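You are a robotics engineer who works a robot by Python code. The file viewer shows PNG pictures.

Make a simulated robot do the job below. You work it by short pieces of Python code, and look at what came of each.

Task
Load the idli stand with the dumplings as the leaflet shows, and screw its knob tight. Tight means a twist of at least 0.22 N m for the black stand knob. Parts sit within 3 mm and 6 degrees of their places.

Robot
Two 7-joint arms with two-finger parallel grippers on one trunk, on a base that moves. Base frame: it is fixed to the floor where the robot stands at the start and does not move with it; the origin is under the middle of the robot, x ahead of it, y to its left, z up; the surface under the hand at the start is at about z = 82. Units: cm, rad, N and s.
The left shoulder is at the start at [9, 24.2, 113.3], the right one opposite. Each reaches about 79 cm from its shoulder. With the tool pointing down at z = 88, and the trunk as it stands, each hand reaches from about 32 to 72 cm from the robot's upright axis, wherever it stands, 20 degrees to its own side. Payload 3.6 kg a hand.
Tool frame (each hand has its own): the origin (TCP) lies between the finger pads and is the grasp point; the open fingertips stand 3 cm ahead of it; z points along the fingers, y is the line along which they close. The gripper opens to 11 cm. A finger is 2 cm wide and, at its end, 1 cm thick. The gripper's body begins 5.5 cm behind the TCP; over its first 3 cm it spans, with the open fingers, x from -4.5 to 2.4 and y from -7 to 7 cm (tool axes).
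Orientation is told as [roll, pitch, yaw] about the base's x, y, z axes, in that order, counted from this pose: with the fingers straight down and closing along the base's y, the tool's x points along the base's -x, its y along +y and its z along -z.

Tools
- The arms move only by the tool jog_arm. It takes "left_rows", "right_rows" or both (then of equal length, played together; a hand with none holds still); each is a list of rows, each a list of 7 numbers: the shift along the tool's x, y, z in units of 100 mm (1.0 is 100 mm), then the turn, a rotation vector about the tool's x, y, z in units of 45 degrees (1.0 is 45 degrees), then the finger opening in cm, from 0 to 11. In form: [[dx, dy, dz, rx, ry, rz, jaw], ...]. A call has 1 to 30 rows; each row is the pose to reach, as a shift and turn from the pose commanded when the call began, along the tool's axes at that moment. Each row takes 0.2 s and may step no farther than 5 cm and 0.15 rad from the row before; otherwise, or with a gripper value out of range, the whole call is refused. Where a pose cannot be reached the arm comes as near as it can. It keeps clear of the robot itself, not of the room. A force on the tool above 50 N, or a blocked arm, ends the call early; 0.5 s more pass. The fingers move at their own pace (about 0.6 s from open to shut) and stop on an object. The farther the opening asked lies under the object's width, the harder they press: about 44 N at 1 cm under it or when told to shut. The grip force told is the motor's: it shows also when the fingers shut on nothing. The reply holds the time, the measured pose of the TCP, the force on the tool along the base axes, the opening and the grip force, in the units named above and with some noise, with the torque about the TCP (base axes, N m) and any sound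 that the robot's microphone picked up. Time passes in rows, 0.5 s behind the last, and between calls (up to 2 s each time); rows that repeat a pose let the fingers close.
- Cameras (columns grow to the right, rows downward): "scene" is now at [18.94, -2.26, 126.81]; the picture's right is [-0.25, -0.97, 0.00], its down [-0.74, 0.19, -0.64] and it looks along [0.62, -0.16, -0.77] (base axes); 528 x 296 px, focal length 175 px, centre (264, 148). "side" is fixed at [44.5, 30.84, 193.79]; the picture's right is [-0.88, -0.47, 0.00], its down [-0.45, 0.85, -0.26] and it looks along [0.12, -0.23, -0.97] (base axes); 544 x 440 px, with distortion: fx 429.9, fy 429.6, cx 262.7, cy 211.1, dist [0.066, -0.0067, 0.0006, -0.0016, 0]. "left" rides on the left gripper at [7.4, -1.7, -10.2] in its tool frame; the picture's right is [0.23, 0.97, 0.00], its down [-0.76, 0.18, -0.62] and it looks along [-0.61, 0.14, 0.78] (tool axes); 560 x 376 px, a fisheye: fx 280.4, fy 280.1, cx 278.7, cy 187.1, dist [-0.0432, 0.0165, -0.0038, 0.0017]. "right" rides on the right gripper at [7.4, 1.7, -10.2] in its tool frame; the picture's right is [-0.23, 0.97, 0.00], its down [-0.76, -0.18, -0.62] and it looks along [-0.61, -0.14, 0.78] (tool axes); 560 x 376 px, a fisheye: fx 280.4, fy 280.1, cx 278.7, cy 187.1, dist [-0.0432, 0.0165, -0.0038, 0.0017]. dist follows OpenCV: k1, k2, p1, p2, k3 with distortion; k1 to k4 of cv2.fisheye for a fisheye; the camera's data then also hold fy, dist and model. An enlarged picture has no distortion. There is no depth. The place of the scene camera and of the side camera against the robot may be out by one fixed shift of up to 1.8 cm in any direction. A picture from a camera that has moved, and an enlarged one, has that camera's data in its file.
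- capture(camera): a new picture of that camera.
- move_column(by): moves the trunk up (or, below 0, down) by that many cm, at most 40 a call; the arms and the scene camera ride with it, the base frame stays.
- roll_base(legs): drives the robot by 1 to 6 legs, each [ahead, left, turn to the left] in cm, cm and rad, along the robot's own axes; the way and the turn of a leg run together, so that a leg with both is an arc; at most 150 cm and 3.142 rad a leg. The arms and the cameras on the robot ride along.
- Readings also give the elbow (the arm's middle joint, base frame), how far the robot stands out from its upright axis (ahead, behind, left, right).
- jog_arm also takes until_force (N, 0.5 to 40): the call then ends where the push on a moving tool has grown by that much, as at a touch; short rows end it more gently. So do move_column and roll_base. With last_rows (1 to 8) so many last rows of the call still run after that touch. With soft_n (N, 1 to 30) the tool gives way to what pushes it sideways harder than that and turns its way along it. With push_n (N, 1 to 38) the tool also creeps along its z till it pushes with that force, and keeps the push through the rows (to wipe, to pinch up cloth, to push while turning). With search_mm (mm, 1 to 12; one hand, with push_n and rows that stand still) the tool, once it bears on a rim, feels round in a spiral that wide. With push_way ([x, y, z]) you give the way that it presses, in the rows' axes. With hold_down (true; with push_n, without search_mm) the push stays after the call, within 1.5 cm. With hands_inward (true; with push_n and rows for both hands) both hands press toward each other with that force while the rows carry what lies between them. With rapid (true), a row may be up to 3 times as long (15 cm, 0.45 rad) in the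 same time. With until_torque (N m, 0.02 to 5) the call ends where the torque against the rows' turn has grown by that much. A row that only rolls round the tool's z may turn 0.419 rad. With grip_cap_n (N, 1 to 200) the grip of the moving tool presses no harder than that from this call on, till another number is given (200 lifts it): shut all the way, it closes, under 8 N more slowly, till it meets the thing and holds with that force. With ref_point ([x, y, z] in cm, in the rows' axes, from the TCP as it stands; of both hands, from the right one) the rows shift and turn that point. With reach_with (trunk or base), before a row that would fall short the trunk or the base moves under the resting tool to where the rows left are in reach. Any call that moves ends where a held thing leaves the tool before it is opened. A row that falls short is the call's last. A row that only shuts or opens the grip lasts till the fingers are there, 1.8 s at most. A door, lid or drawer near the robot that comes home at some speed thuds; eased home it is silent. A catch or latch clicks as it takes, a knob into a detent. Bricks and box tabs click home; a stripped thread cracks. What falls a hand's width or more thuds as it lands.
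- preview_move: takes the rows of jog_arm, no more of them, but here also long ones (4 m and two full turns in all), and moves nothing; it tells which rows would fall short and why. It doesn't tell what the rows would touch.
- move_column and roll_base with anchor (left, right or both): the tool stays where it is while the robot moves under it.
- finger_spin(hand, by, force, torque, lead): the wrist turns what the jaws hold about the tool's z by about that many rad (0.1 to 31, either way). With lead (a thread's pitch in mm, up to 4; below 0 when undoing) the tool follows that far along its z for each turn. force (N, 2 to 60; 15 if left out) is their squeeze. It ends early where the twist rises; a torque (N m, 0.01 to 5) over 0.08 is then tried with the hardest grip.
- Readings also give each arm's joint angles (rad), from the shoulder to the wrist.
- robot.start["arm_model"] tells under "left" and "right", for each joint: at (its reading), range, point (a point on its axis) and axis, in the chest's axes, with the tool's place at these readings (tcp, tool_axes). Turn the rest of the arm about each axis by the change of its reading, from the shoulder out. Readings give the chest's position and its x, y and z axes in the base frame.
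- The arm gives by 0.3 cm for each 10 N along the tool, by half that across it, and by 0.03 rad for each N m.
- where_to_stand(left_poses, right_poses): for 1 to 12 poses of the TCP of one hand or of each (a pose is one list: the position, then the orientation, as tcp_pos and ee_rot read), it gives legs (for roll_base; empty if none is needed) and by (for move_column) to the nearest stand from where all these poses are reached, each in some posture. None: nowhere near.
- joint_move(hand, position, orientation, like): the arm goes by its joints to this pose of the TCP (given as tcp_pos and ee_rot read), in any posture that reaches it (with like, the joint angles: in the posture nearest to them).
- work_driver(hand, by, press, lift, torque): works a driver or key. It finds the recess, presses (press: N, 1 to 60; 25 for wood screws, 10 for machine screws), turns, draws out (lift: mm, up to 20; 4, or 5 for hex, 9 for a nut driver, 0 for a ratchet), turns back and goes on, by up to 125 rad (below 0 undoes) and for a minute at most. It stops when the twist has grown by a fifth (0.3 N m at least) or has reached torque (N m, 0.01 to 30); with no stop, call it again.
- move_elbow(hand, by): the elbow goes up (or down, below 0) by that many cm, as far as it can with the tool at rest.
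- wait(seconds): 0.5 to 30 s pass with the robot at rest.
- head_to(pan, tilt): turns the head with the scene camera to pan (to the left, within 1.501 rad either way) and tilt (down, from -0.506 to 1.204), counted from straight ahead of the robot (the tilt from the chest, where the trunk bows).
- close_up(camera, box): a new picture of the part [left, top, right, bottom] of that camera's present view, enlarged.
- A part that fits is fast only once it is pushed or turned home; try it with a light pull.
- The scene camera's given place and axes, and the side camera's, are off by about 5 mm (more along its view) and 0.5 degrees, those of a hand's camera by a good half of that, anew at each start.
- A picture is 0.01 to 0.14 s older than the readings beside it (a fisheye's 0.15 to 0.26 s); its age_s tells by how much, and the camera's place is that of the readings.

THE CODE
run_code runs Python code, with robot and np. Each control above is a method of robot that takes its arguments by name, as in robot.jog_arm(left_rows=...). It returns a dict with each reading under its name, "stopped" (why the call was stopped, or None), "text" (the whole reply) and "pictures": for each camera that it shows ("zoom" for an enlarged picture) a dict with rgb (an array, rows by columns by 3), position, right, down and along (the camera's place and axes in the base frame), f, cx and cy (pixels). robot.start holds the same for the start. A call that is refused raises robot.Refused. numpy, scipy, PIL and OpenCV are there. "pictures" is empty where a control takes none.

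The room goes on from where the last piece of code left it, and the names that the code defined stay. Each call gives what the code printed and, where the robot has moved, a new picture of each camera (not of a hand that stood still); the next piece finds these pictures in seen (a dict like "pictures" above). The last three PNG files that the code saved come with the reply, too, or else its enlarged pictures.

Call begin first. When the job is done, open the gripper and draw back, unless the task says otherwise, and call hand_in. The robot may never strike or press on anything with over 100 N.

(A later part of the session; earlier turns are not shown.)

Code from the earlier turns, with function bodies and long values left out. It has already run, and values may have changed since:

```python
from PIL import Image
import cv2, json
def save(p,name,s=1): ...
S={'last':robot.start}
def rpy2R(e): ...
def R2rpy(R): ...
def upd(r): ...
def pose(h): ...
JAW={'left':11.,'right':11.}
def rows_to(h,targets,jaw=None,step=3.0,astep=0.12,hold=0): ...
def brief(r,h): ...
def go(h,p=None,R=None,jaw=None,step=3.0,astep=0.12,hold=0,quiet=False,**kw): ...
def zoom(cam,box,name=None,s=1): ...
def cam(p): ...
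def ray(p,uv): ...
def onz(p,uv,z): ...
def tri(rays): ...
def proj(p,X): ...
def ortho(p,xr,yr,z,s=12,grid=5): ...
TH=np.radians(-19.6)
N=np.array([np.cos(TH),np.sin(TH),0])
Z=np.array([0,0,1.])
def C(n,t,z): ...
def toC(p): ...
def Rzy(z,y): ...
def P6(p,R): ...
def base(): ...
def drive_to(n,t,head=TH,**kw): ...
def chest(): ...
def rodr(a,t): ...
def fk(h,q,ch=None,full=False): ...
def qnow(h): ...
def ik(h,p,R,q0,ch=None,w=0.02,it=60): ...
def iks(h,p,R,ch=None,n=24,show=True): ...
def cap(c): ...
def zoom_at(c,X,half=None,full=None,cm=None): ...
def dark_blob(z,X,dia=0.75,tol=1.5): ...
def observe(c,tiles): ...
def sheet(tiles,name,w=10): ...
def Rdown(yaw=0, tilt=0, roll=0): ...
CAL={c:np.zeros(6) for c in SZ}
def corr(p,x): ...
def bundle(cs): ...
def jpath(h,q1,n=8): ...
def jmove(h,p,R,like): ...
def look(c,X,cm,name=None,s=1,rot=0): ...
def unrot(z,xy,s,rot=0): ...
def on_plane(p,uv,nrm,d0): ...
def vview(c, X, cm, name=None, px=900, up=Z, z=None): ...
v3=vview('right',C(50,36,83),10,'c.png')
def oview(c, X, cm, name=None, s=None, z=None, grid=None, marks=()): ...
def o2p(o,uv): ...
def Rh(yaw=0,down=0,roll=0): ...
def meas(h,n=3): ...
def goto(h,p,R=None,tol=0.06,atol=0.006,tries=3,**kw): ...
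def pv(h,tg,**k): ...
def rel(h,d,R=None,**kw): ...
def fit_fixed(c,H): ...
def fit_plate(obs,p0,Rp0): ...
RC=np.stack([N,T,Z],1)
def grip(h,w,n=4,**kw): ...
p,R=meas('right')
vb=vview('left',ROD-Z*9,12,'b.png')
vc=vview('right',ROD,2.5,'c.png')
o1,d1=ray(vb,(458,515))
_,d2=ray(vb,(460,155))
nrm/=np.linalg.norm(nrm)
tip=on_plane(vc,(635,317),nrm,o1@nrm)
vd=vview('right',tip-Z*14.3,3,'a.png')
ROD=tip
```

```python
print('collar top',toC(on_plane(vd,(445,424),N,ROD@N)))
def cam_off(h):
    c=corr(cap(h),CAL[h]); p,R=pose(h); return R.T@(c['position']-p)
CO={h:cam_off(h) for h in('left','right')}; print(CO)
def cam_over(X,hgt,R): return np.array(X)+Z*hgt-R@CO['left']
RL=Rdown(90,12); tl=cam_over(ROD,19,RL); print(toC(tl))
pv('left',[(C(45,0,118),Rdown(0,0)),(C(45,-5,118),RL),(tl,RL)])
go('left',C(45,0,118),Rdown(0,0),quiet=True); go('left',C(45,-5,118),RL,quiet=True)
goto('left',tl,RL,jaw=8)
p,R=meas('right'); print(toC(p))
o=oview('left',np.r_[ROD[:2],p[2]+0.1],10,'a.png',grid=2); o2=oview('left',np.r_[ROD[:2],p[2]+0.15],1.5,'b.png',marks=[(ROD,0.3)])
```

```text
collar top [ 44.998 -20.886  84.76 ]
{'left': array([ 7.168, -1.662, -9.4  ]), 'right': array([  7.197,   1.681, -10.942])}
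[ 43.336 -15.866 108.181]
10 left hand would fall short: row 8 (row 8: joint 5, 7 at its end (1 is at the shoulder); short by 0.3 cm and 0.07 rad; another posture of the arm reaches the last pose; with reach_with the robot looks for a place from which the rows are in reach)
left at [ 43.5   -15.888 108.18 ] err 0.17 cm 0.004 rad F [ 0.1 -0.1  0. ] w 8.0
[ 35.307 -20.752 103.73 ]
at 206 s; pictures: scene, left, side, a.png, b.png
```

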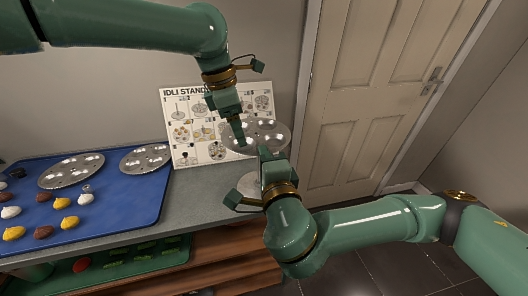

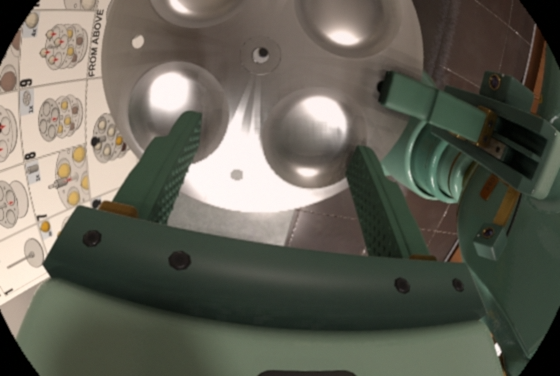

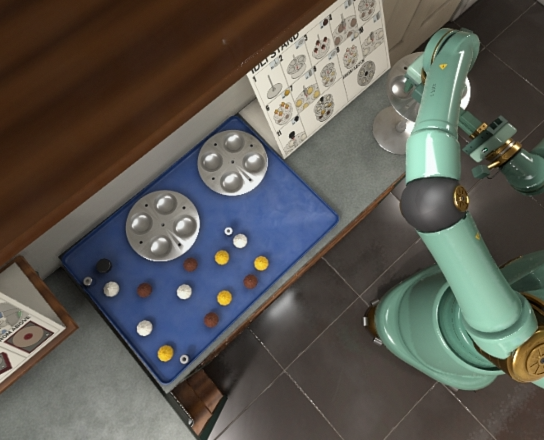

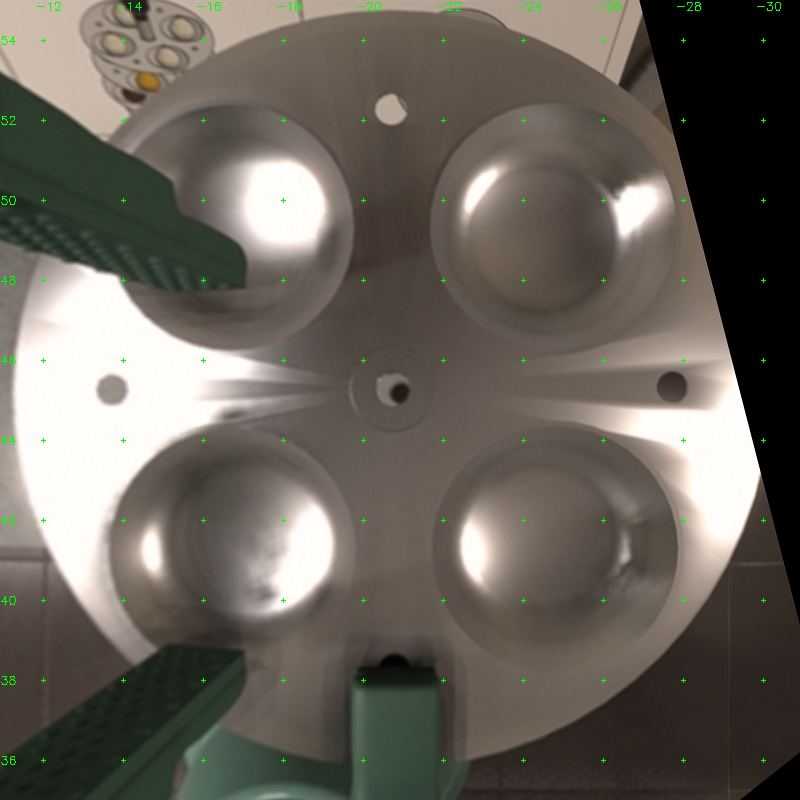

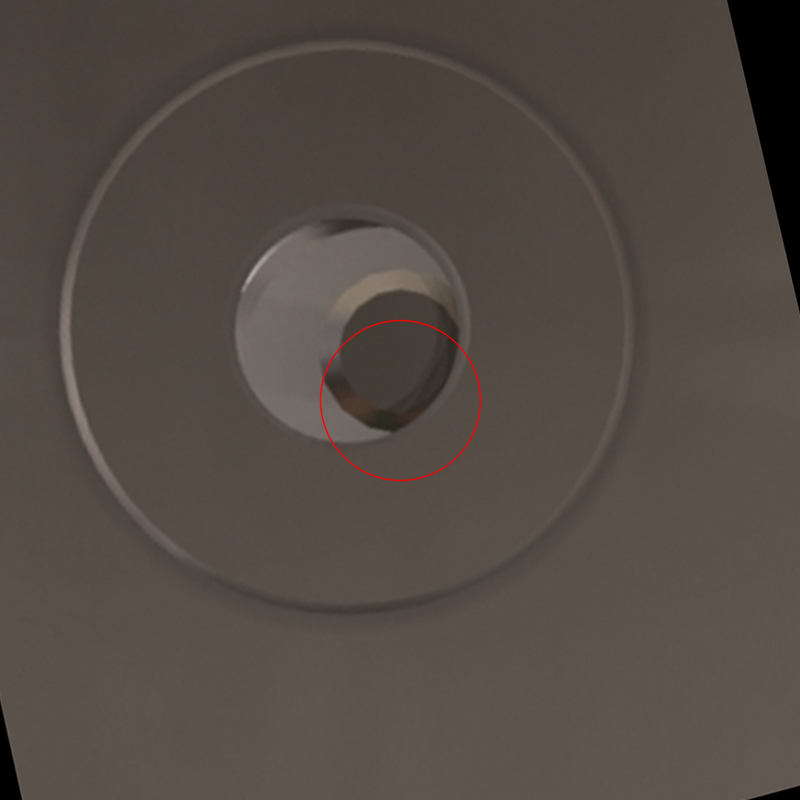

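```python
def nudge(h,dn=0,dt=0,dz=0,step=0.5,rot=None,jaw=None,hold=1,show=True,**kw):
    # shift of the commanded pose in counter axes; rot: rotation vector (deg) in counter axes
    p,R=pose(h); d=C(dn,dt,dz); rv=np.zeros(3) if rot is None else R.T@(RC@np.radians(rot))
    n=int(min(30-hold,max(1,np.ceil(np.linalg.norm(d)/step),np.ceil(np.linalg.norm(rv)/0.05)))); j=JAW[h] if jaw is None else jaw
    rows=[[float(x) for x in np.r_[R.T@d/10*i/n,rv/(np.pi/4)*i/n,j]] for i in range(1,n+1)]; rows+=[rows[-1]]*hold
    r=upd(robot.jog_arm(**{h+'_rows':rows},**kw)); JAW[h]=j
    if show:
        p2,R2=pose(h); print(h,toC(p2),'moved',toC(p2-p).round(2),'F',toC(r[h+'_wrist_force']).round(1),'T',toC(r[h+'_torque']).round(2),'w',r[h+'_grip_width'],r['stopped'] or '', 'OUT OF REACH' if 'out of reach' in r['text'] else '')
        if 'sound' in r['text'] or 'heard' in r['text']: print([l for l in r['text'].split('\n') if 'sound' in l or 'heard' in l])
    return r
ROD=C(45.19,-20.93,99.87)
nudge('right',-0.09,-0.2,-2.1); p,R=meas('right'); print(toC(p),toC(R[:,2]),toC(R[:,1]))
o2=oview('left',np.r_[ROD[:2],p[2]+0.15],1.5,'b.png'); print(toC(o2['cam']['position'])); vview('right',ROD+Z*0.5,2.5,'a.png');
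```

```text
right [ 35.118 -20.996 101.76 ] moved [-0.19 -0.24 -1.97] F [-0.2  0.5 -1. ] T [0.   0.12 0.  ] w 0.26  
[ 35.11  -21.003 101.777] [1.    0.002 0.004] [-0.004 -0.003  1.   ]
[ 45.112 -20.762 118.788]
at 209 s; pictures: scene, right, side, b.png, a.png
```

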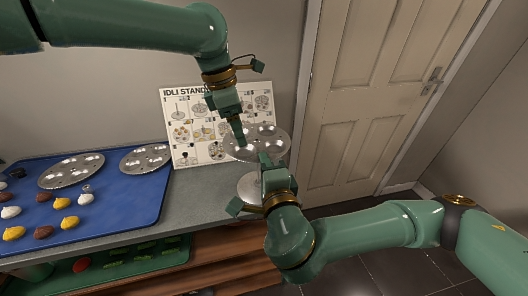

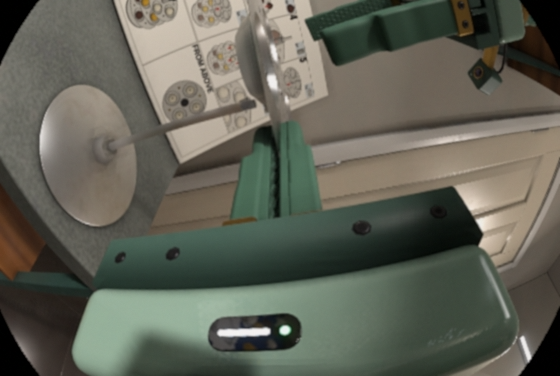

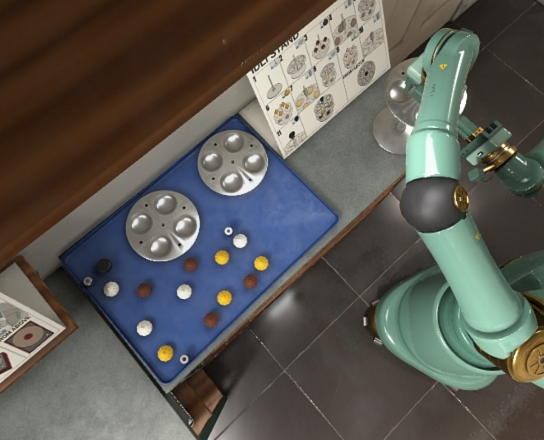

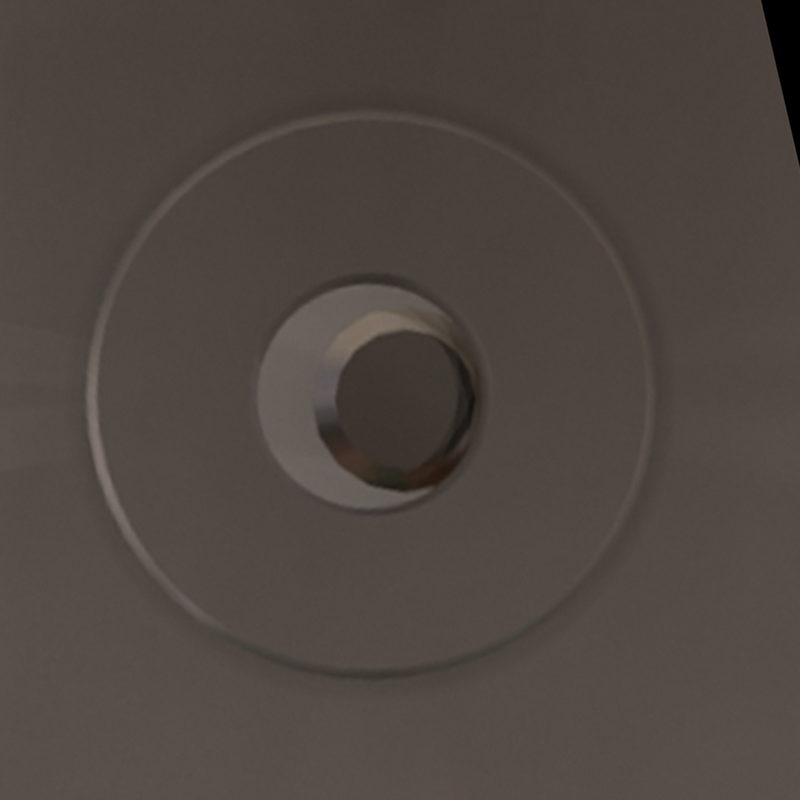

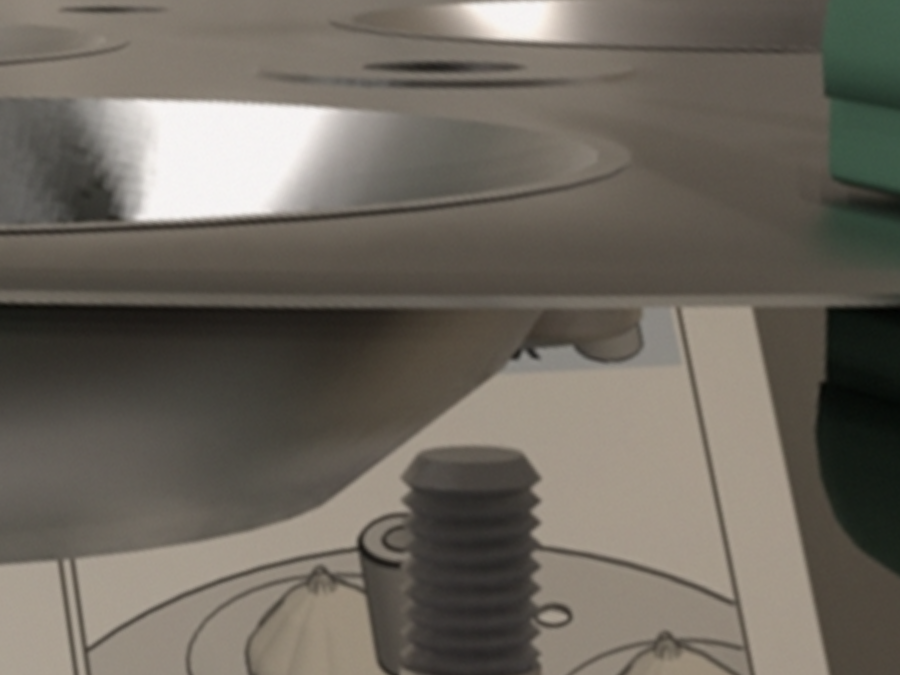

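```python
nudge('right',0.0,-0.14,-0.3); p,R=meas('right'); print(toC(p))
o2=oview('left',np.r_[ROD[:2],p[2]+0.15],1.5,'b.png'); print(toC(o2['cam']['position'])); vview('right',ROD+Z*0.5,2.5,'a.png');
```

```text
right [ 35.141 -21.031 101.39 ] moved [ 0.03 -0.03 -0.39] F [ 0.5  0.2 -0.4] T [0.01 0.14 0.01] w 0.26  
[ 35.142 -21.034 101.39 ]
[ 45.112 -20.762 118.788]
at 211 s; pictures: scene, right, side, b.png, a.png
```

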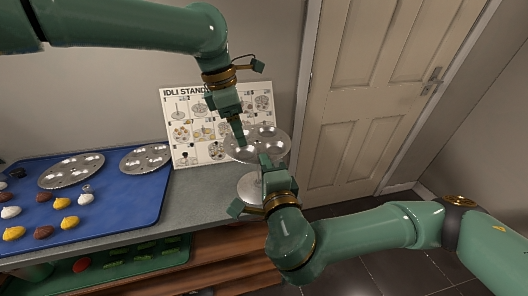

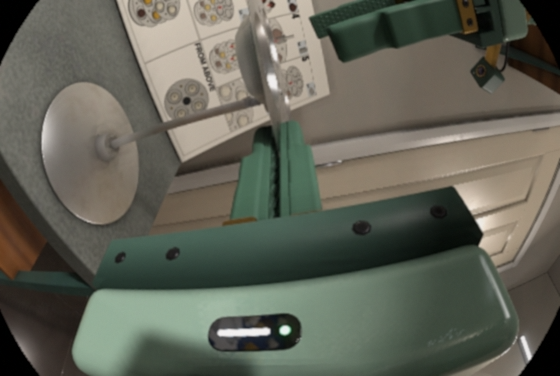

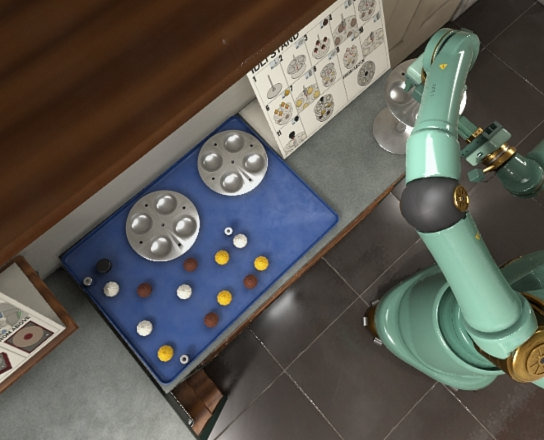

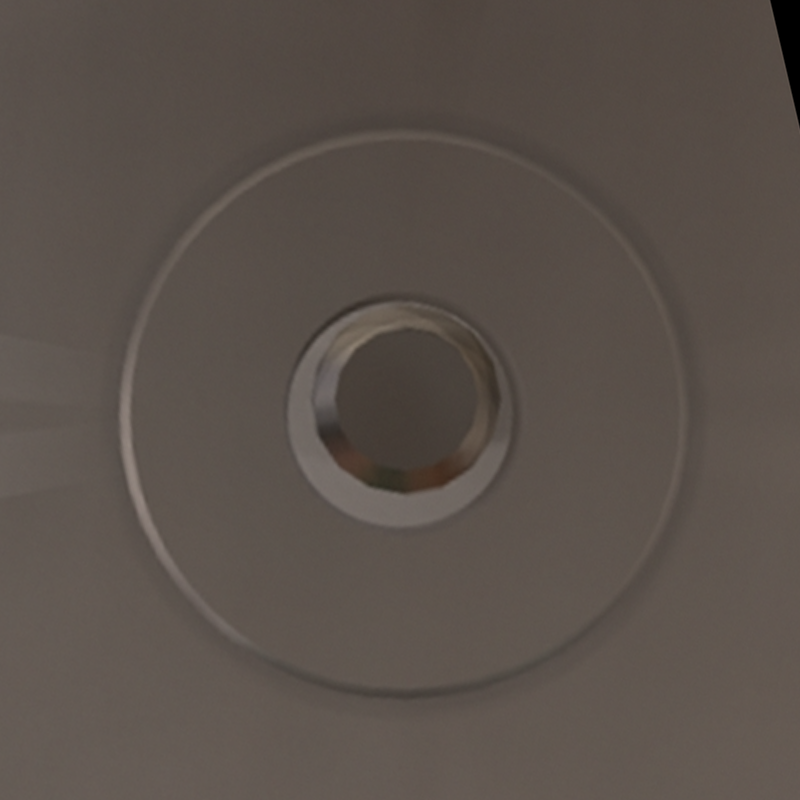

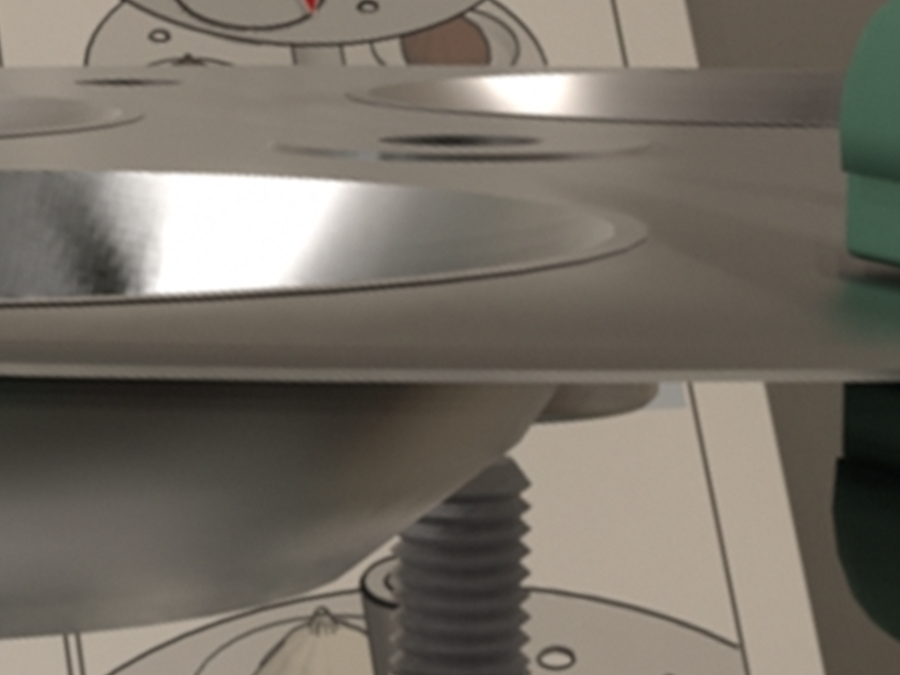

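```python
nudge('right',0.045,-0.01,0)
r=nudge('right',0,0,-2.2,step=0.15,until_force=3)
p,R=meas('right'); print(toC(p),toC(S['F']),toC(S['T']))
o2=oview('left',np.r_[ROD[:2],p[2]+0.15],1.5,'b.png');
```

```text
right [ 35.141 -21.031 101.39 ] moved [-0.  0.  0.] F [ 0.6  0.1 -1.5] T [-0.01  0.1   0.01] w 0.26  
right [ 35.242 -21.047  99.22 ] moved [ 0.1  -0.02 -2.17] F [-0.7 -1.1 -1.6] T [-0.01  0.08 -0.1 ] w 0.26  
[ 35.239 -21.038  99.21 ] [-0.216 -0.785 -0.4  ] [-0.02   0.085 -0.12 ]
at 216 s; pictures: scene, right, side, b.png
```

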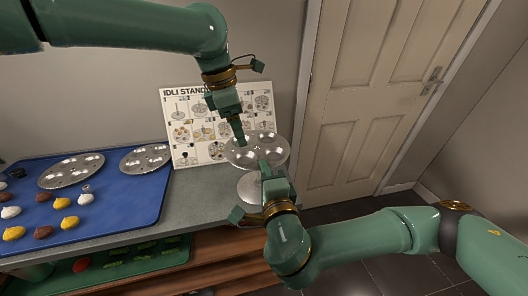

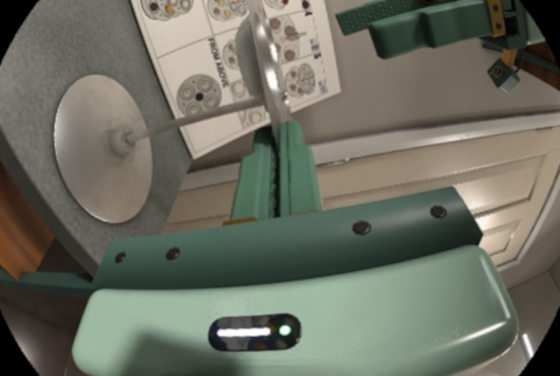

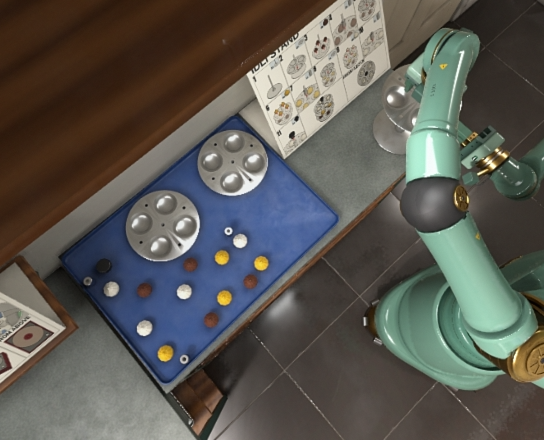

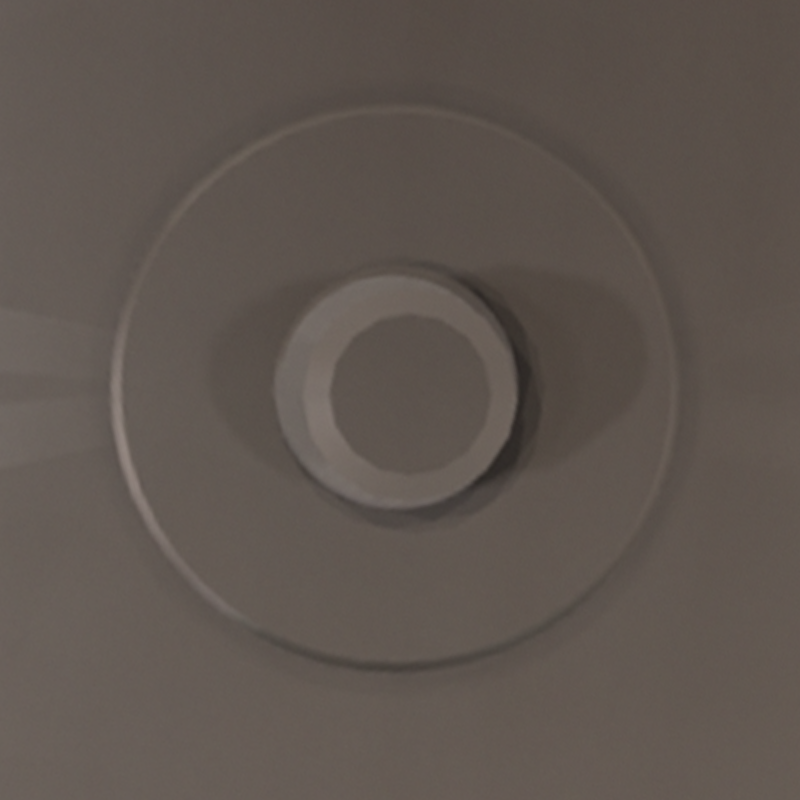

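```python
def slide_down(h,zend,W=1.25,lever=10.,dzmax=2.0,uf=3.5):
    for k in range(16):
        p,R=meas(h,2); F=toC(S['F']); Tq=toC(S['T']); ax=toC(R[:,2])[:2]; ax/=np.linalg.norm(ax); sd=np.array([-ax[1],ax[0]])
        Fa=F[:2]@ax; Fs=Tq[2]/lever*100 if lever else F[:2]@sd
        if p[2]<=zend+0.03: return False
        cor=ax*np.clip(np.sign(Fa)*max(abs(Fa)-0.5,0)*0.04,-0.1,0.1)+sd*np.clip(Fs*0.04,-0.1,0.1)
        r=nudge(h,cor[0],cor[1],-min(dzmax,p[2]-zend),step=0.2,until_force=uf)
        if r['stopped']: return True
slide_down('right',86.6)
p,R=meas('right'); print(toC(p),toC(S['F']),toC(S['T']))
vview('right',np.r_[ROD[:2],85.2],5,'a.png');
```

```text
right [ 35.154 -21.068  97.21 ] moved [-0.08 -0.04 -2.  ] F [ 1.3  1.1 -0.2] T [-0.03  0.08  0.02] w 0.26  
right [ 35.244 -21.111  95.27 ] moved [ 0.09 -0.03 -1.95] F [-0.   0.7 -0.1] T [ 0.01  0.14 -0.04] w 0.26  
right [ 35.206 -21.124  93.11 ] moved [-0.03 -0.02 -2.17] F [-0.1 -0.  -2. ] T [-0.01  0.11 -0.04] w 0.26  
right [ 35.126 -21.078  91.02 ] moved [-0.08  0.05 -2.11] F [-0.6  0.2 -1.6] T [ 0.02  0.11 -0.05] w 0.26  
right [ 35.324 -21.156  89.15 ] moved [ 0.19 -0.08 -1.89] F [ 0.5  0.1 -0.8] T [-0.03  0.15 -0.01] w 0.26  
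right [ 35.348 -21.105  87.24 ] moved [ 0.02  0.05 -1.92] F [-0.4  0.6 -1.3] T [-0.    0.16 -0.01] w 0.26  
right [ 35.29  -21.211  86.58 ] moved [-0.05 -0.11 -0.66] F [-0.3  0.5 -1.5] T [-0.    0.13  0.  ] w 0.26  
[ 35.296 -21.198  86.59 ] [ 0.074 -0.009 -1.033] [0.001 0.107 0.003]
at 242 s; pictures: scene, right, side, a.png
```

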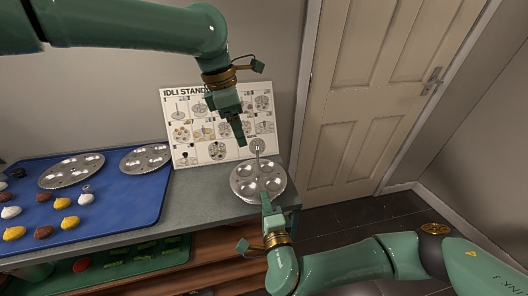

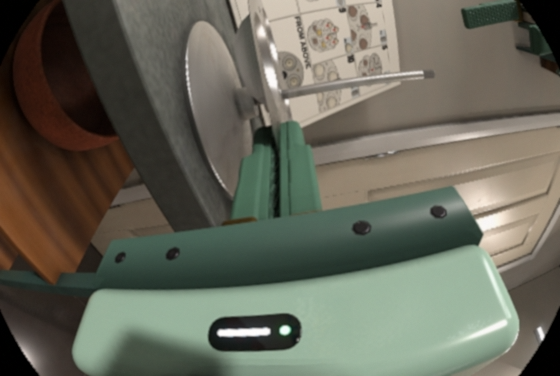

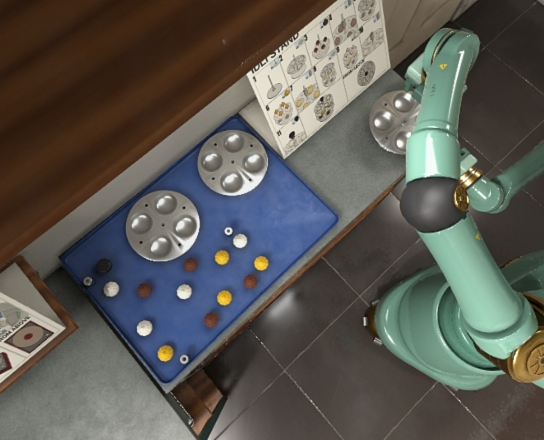

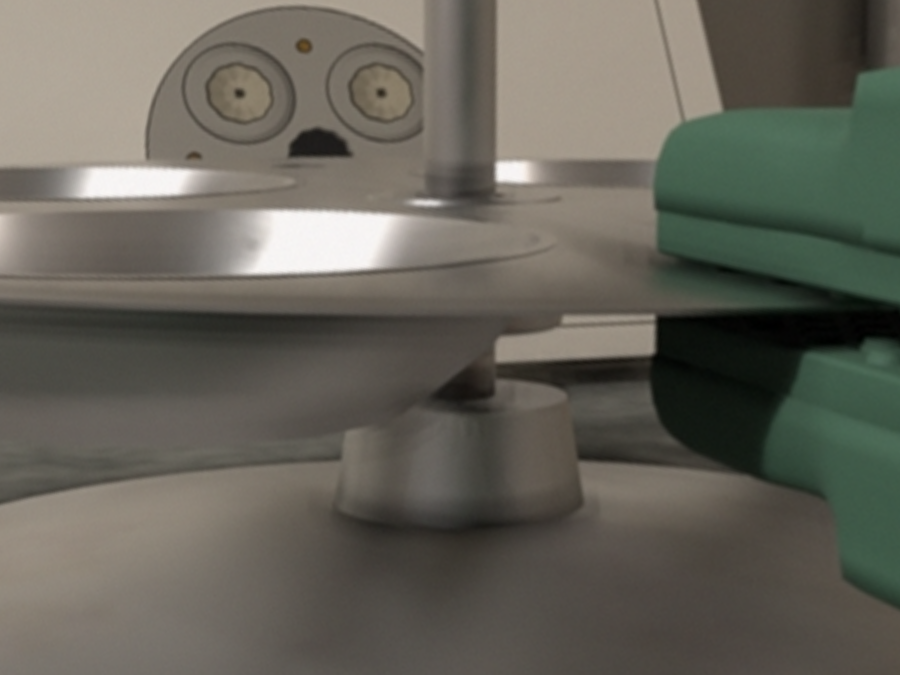

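```python
r=nudge('right',0,0,-1.1,step=0.05,until_force=2)
p,R=meas('right'); print(toC(p),toC(S['F']),toC(S['T']))
vview('right',np.r_[ROD[:2],85.2],5,'a.png')
if toC(S['T'])[1]<0.04:
    ZP1=p[2]
    grip('right',1.2,5); nudge('right',-5,0,0,step=0.5,until_force=4)
    vview('right',np.r_[ROD[:2],85.2],10,'b.png')
```

```text
right [ 35.211 -21.08   85.8  ] moved [-0.08  0.12 -0.79] F [ 1.2 -0.1 -0.4] T [-0.    0.01 -0.01] w 0.26 stopped in row 19 (right hand): the force on the tool changed by as much as was asked; the commanded pose now lies on the row's line, as far along as the tool got 
[ 35.215 -21.089  85.81 ] [ 0.218  0.184 -0.167] [-0.002  0.045  0.007]
at 248 s; pictures: scene, right, side, a.png
```

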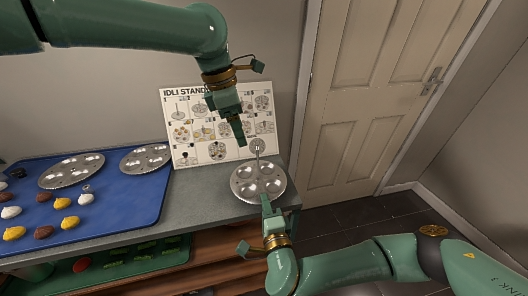

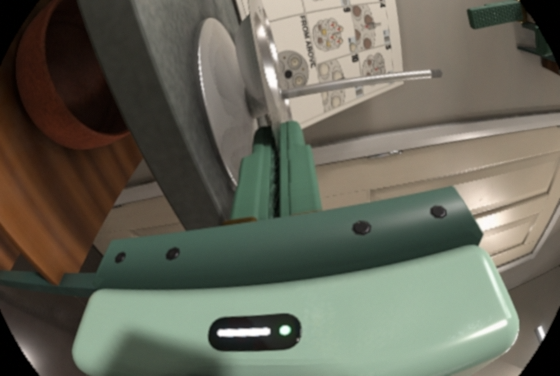

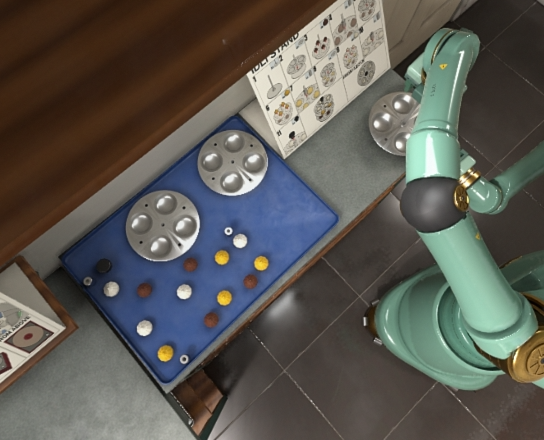

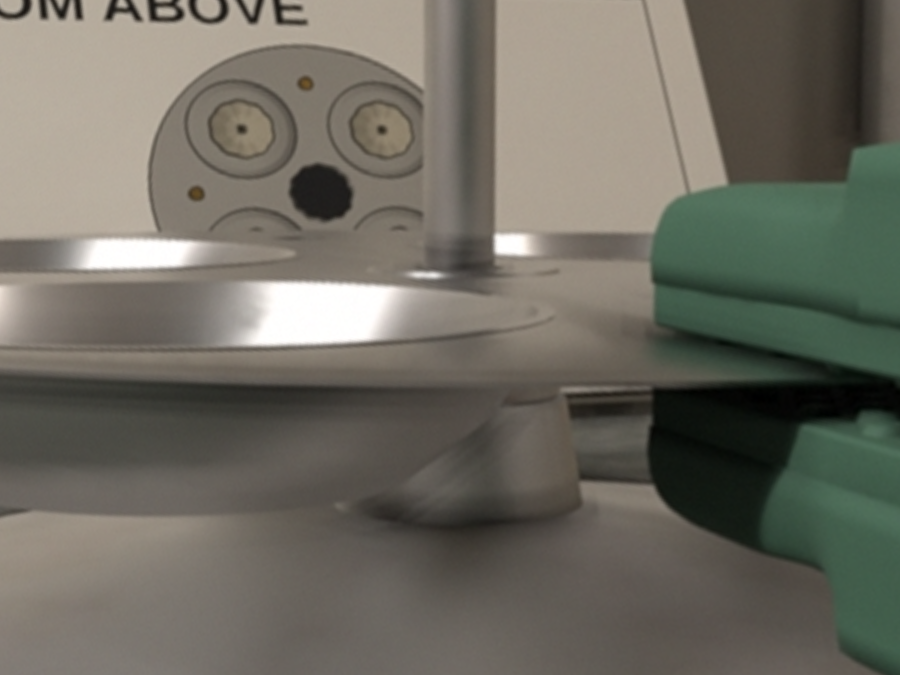

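```python
ZP1=85.85
grip('right',1.2,5); nudge('right',-5,0,0,step=0.5,until_force=4)
vview('right',np.r_[ROD[:2],85.2],11,'b.png')
o=oview('left',np.r_[ROD[:2],86.0],11,'a.png',grid=2)
```

```text
right pos [26.09, -31.67, 85.59] rot [1.578, 0.003, -1.911] F [0.8, -0.5, 0.0] T [0.01, 0.04, -0.02] w 1.17 gf 0.1 stop None
    right joints allow a turn about the tool's z of: [5.934, -1.571]
right [ 30.317 -21.315  85.72 ] moved [-4.89 -0.23  0.13] F [ 0.  -0.9 -0.6] T [ 0.02 -0.   -0.01] w 1.17
at 252 s; pictures: scene, right, side, b.png, a.png
```

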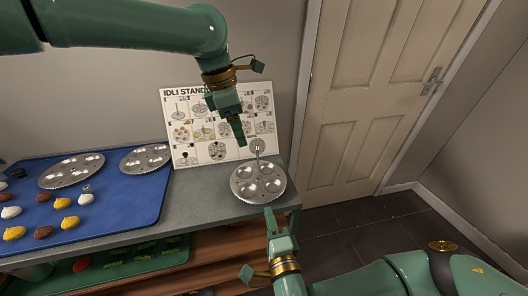

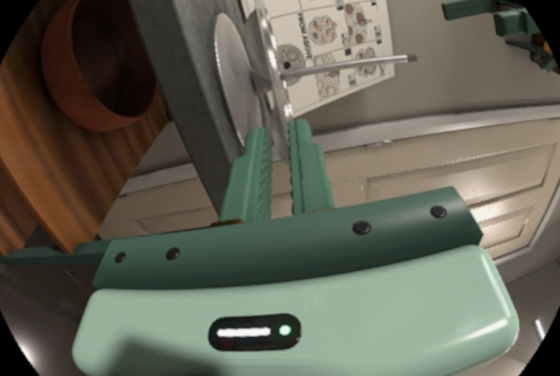

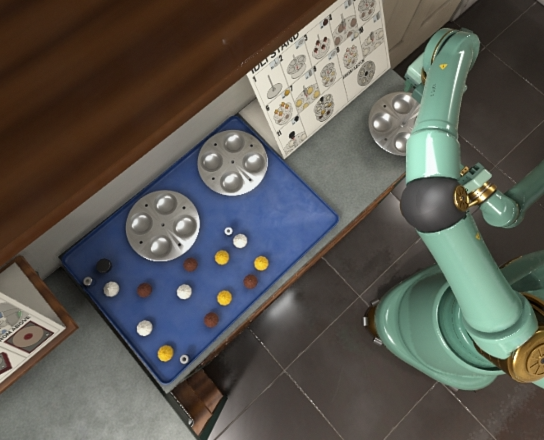

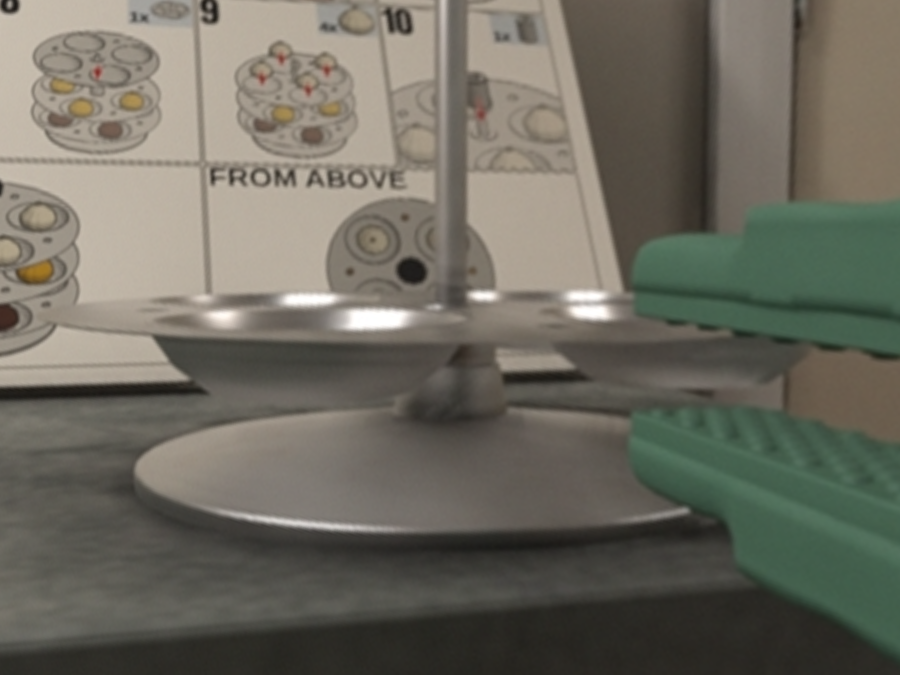

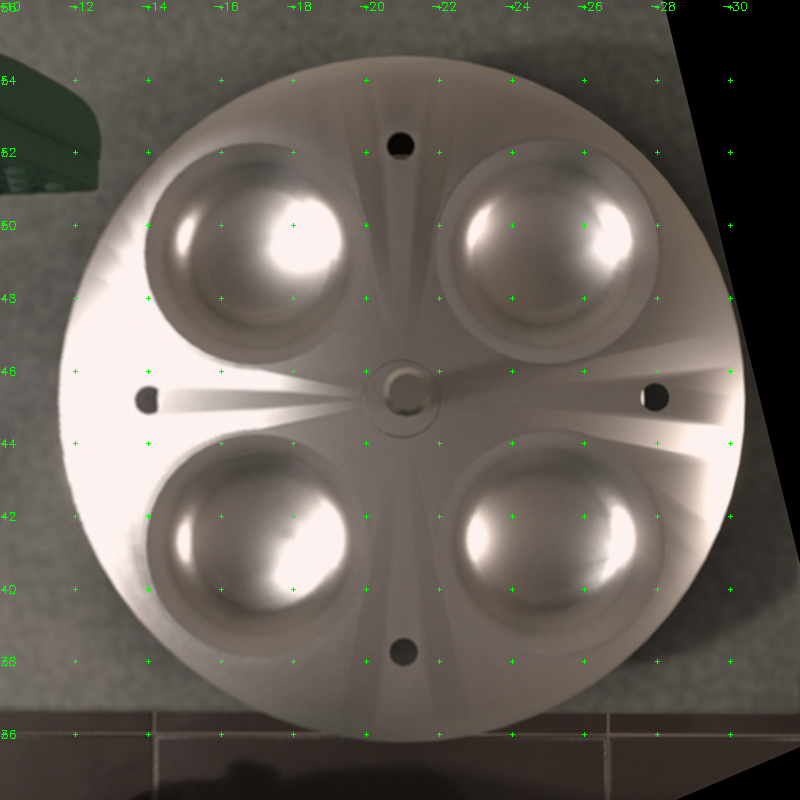

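```python
go('left',C(42,0,118),Rdown(45,0),quiet=True); go('left',C(35,15,112),Rdown(0,0),quiet=True)
z=corr(zoom('side',[60,215,290,385]),CAL['side'])
o=oview('side',C(57,48,83.1),24,'a.png',z=z,s=20,grid=4)
import scipy.ndimage as ndi
hsv=cv2.cvtColor(o['rgb'],cv2.COLOR_RGB2HSV).astype(int); Hh,Ss,Vv=hsv[...,0],hsv[...,1],hsv[...,2]
masks={'yellow':(Hh>14)&(Hh<32)&(Ss>140)&(Vv>70),'brown':((Hh<12)|(Hh>170))&(Ss>70)&(Vv>30),'white':(Ss<60)&(Vv>110)}
DUM={}
for k,m in masks.items():
    m=ndi.binary_fill_holes(ndi.binary_opening(m,iterations=2)); lab,n=ndi.label(m); DUM[k]=[]
    for i in range(1,n+1):
        ys,xs=np.nonzero(lab==i); d=2*np.sqrt(len(xs)/np.pi)/o['s']
        if 3<d<4.3 and abs(np.ptp(xs)-np.ptp(ys))<14: DUM[k].append(toC(o2p(o,(xs.mean(),ys.mean())))[:2]); print(k,DUM[k][-1],round(d,2))
# dumpling profile from the earlier low right-hand view
d=min(DUM['yellow'],key=lambda q:q[1]); c=C(d[0],d[1],0); a=c-v3['position']; a[2]=0; a/=np.linalg.norm(a)
for u in ((521,250),(505,275),(470,312),(436,342),(421,365),(419,385),(422,410),(436,433),(625,385),(604,340),(610,430)):
    X=on_plane(v3,u,a,c@a); print(u,'r %.2f z %.2f'%(np.cross(a,X-c)[2],X[2]))
```

```text
yellow [51.083 39.719] 3.54
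yellow [43.135 33.301] 3.54
yellow [42.961 45.957] 3.52
yellow [42.692 64.937] 3.54
brown [58.021 59.41 ] 3.52
brown [55.174 46.861] 3.49
brown [41.553 38.423] 3.5
brown [41.127 51.849] 3.49
white [63.565 65.111] 3.28
white [51.192 33.375] 3.68
white [50.93  52.389] 3.67
white [50.745 65.043] 3.67
(521, 250) r -0.19 z 85.78
(505, 275) r 0.09 z 85.34
(470, 312) r 0.70 z 84.68
(436, 342) r 1.30 z 84.14
(421, 365) r 1.57 z 83.73
(419, 385) r 1.61 z 83.36
(422, 410) r 1.55 z 82.91
(436, 433) r 1.30 z 82.49
(625, 385) r -2.04 z 83.39
(604, 340) r -1.66 z 84.20
(610, 430) r -1.79 z 82.58
at 257 s; pictures: scene, left, side, a.png
```

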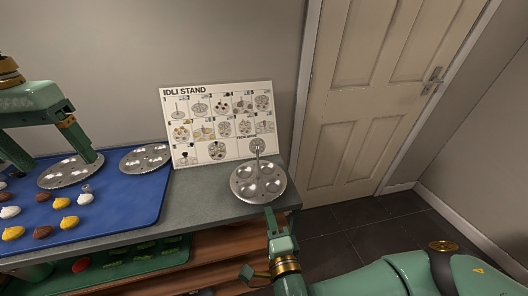

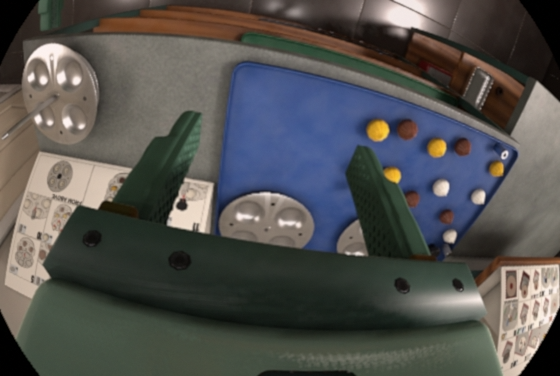

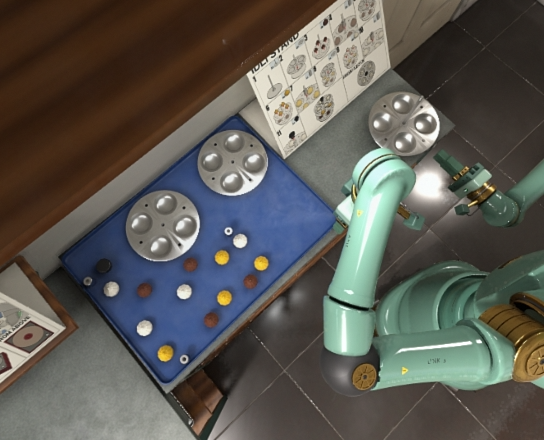

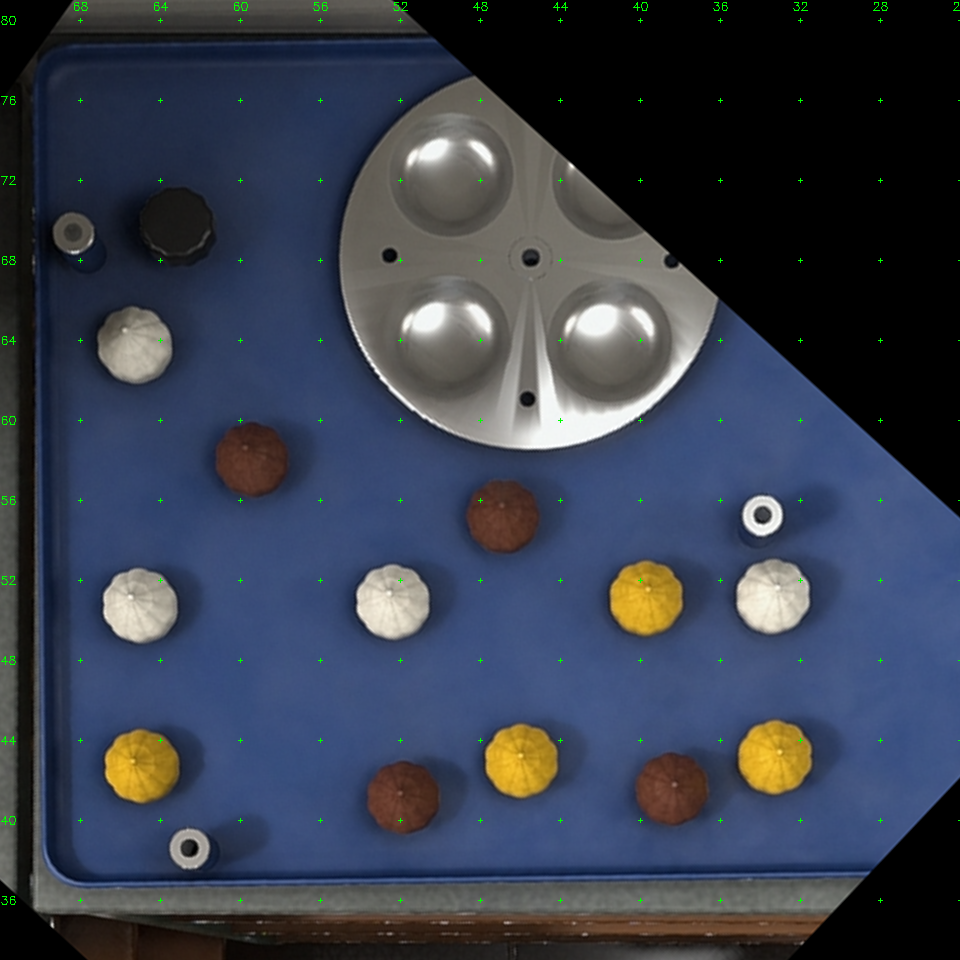

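```python
DUM['white'][0]=np.array([63.75,65.25])
SPC=[np.array([55.1,34.0]),np.array([38.5,62.1]),np.array([68.6,67.7])]; KNOB=np.array([69.0,62.7]); PL={2:np.array([68.75,20.1]),3:np.array([68.0,45.5])}
ZT=82.15; FT=3.15
PROF=np.array([(1.15,0),(1.52,0.35),(1.74,0.8),(1.79,1.2),(1.75,1.55),(1.48,2.0),(0.88,2.55),(0.3,3.2),(0.12,3.6)])
def sil(z,base_pt,up=Z,sc=1):
    a=np.linspace(0,2*np.pi,40,endpoint=False); e1=np.cross(up,N); e1/=np.linalg.norm(e1); e2=np.cross(up,e1)
    m=np.zeros(z['rgb'].shape[:2],'uint8'); rings=[proj(z,base_pt+h*up+r*(np.cos(a)[:,None]*e1+np.sin(a)[:,None]*e2)) for r,h in PROF]
    for r0,r1 in zip(rings[:-1],rings[1:]):
        cv2.fillConvexPoly(m,cv2.convexHull((np.vstack([r0,r1])*16).astype('int32')),1,cv2.LINE_8,4)
    return m>0
def cmask(rgb,k):
    rgb=cv2.GaussianBlur(np.ascontiguousarray(rgb).astype('uint8'),(0,0),1.0).astype(float); r,g,b=rgb[...,0],rgb[...,1],rgb[...,2]
    if k=='brown': return (r>1.3*g)&(r>1.25*b)&(r>12)
    if k=='yellow': return (r>1.9*b)&(g>1.5*b)&(r>g)&(r>20)
    return (r>0.92*b)&(r>0.97*g)&(r>30)
def locate(k,X0,name=None,c='left'):
    z=look(c,X0+Z*1.5,3.6); m=ndi.binary_fill_holes(ndi.binary_opening(cmask(z['rgb'],k),iterations=2)); lab,n=ndi.label(m)
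    s0=sil(z,X0); i=np.argmax([((lab==j)&s0).sum() for j in range(1,n+1)])+1; m=lab==i; X=np.array(X0,float)
    cen=lambda q:np.array(ndi.center_of_mass(q))[::-1]
    for it in range(4):
        s=sil(z,X); X=X+onz(z,cen(m),X[2]+1.5)-onz(z,cen(s),X[2]+1.5)
    s=sil(z,X); iou=(s&m).sum()/(s|m).sum()
    im=np.ascontiguousarray(z['rgb']).astype('uint8').copy(); cv2.drawContours(im,cv2.findContours(s.astype('uint8'),0,1)[0],-1,(0,255,0),1); S['im']=im
    if name: Image.fromarray(im).save(name)
    print('located',k,toC(X),'iou %.3f'%iou); return X,iou
def obstacles(skip):
    ob=[(q,1.85) for k in DUM for q in DUM[k]]+[(q,1.05) for q in SPC]+([(KNOB,1.9)] if KNOB is not None else [])+[(q,9.5) for q in PL.values()]
    return [(q,r) for q,r in ob if np.linalg.norm(q-skip)>0.8]
def clearance(d,yaw,jaw=4.8):
    a=np.radians(yaw); y=np.array([-np.sin(a),np.cos(a)]); x=np.array([np.cos(a),np.sin(a)])
    P=np.array([d+s*y*v+x*u for s in(1,-1) for v in(jaw/2,jaw/2+1.1) for u in(-1.05,0,1.05)])
    return min(min(np.linalg.norm(P-q,axis=1).min()-r for q,r in obstacles(d)),P[:,0].min()-37.5,69.6-P[:,1].max())
for k in DUM:
    for d in DUM[k]: print(k,d.round(1),{y:round(clearance(d,y),1) for y in(-90,-60,-30,0,30,60)})
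RPARK=(C(26,-34,96),Rh(0,0))
pv('right',[(C(29,-24,90),Rh(0,0)),RPARK])
go('right',C(29,-24,90),Rh(0,0),quiet=True); go('right',*RPARK)
HD=TH-np.radians(12)
drive_to(-7,33,HD); upd(robot.head_to(pan=0.35,tilt=0.7))
d=DUM['brown'][2]; go('left',C(d[0],d[1],100),Rdown(-70),jaw=7,quiet=True); go('left',C(d[0],d[1],90.5),Rdown(-70)); upd(robot.wait(seconds=0.5))
X,iou=locate('brown',C(d[0],d[1],ZT),'a.png')
```

```text
yellow [51.1 39.7] {-90: np.float64(3.6), -60: np.float64(2.7), -30: np.float64(1.1), 0: np.float64(1.0), 30: np.float64(1.0), 60: np.float64(2.4)}
yellow [43.1 33.3] {-90: np.float64(2.1), -60: np.float64(2.1), -30: np.float64(1.0), 0: np.float64(-0.1), 30: np.float64(-0.1), 60: np.float64(0.8)}
yellow [43. 46.] {-90: np.float64(2.0), -60: np.float64(1.9), -30: np.float64(1.7), 0: np.float64(0.7), 30: np.float64(0.7), 60: np.float64(1.5)}
yellow [42.7 64.9] {-90: np.float64(0.9), -60: np.float64(0.5), -30: np.float64(0.5), 0: np.float64(1.2), 30: np.float64(1.1), 60: np.float64(1.6)}
brown [58.  59.4] {-90: np.float64(3.4), -60: np.float64(2.7), -30: np.float64(2.7), 0: np.float64(3.4), 30: np.float64(3.7), 60: np.float64(3.8)}
brown [55.2 46.9] {-90: np.float64(-0.2), -60: np.float64(0.0), -30: np.float64(1.4), 0: np.float64(1.9), 30: np.float64(0.7), 60: np.float64(-0.2)}
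brown [41.6 38.4] {-90: np.float64(0.6), -60: np.float64(0.5), -30: np.float64(1.0), 0: np.float64(-0.1), 30: np.float64(-0.1), 60: np.float64(0.5)}
brown [41.1 51.8] {-90: np.float64(0.1), -60: np.float64(0.1), -30: np.float64(1.0), 0: np.float64(0.7), 30: np.float64(0.7), 60: np.float64(0.1)}
white [63.8 65.2] {-90: np.float64(0.4), -60: np.float64(0.9), -30: np.float64(0.8), 0: np.float64(0.8), 30: np.float64(0.7), 60: np.float64(0.5)}
white [51.2 33.4] {-90: np.float64(-0.5), -60: np.float64(-0.6), -30: np.float64(1.0), 0: np.float64(1.0), 30: np.float64(1.0), 60: np.float64(0.5)}
white [50.9 52.4] {-90: np.float64(2.7), -60: np.float64(4.2), -30: np.float64(3.5), 0: np.float64(1.9), 30: np.float64(1.6), 60: np.float64(1.5)}
white [50.7 65. ] {-90: np.float64(2.7), -60: np.float64(1.9), -30: np.float64(1.0), 0: np.float64(1.1), 30: np.float64(1.0), 60: np.float64(1.9)}
7 every row is in reach
right pos [13.31, -40.78, 95.86] rot [1.567, 0.003, -1.916] F [0.7, -0.4, 0.7] T [-0.04, 0.01, 0.01] w 1.17 gf 0.0 stop None
    right joints allow a turn about the tool's z of: [6.283, -1.222]
base [-7.17  34.207] -0.575 None
left pos [52.04, 22.05, 90.58] rot [0.002, 0.001, -1.563] F [-0.4, -1.0, -0.2] T [-0.02, 0.02, 0.03] w 6.97 gf 0.1 stop None
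    left joints allow a turn about the tool's z of: [4.363, -2.269]
located brown [41.613 38.334 82.15 ] iou 0.958
at 268 s; pictures: scene, right, left, side, a.png
```

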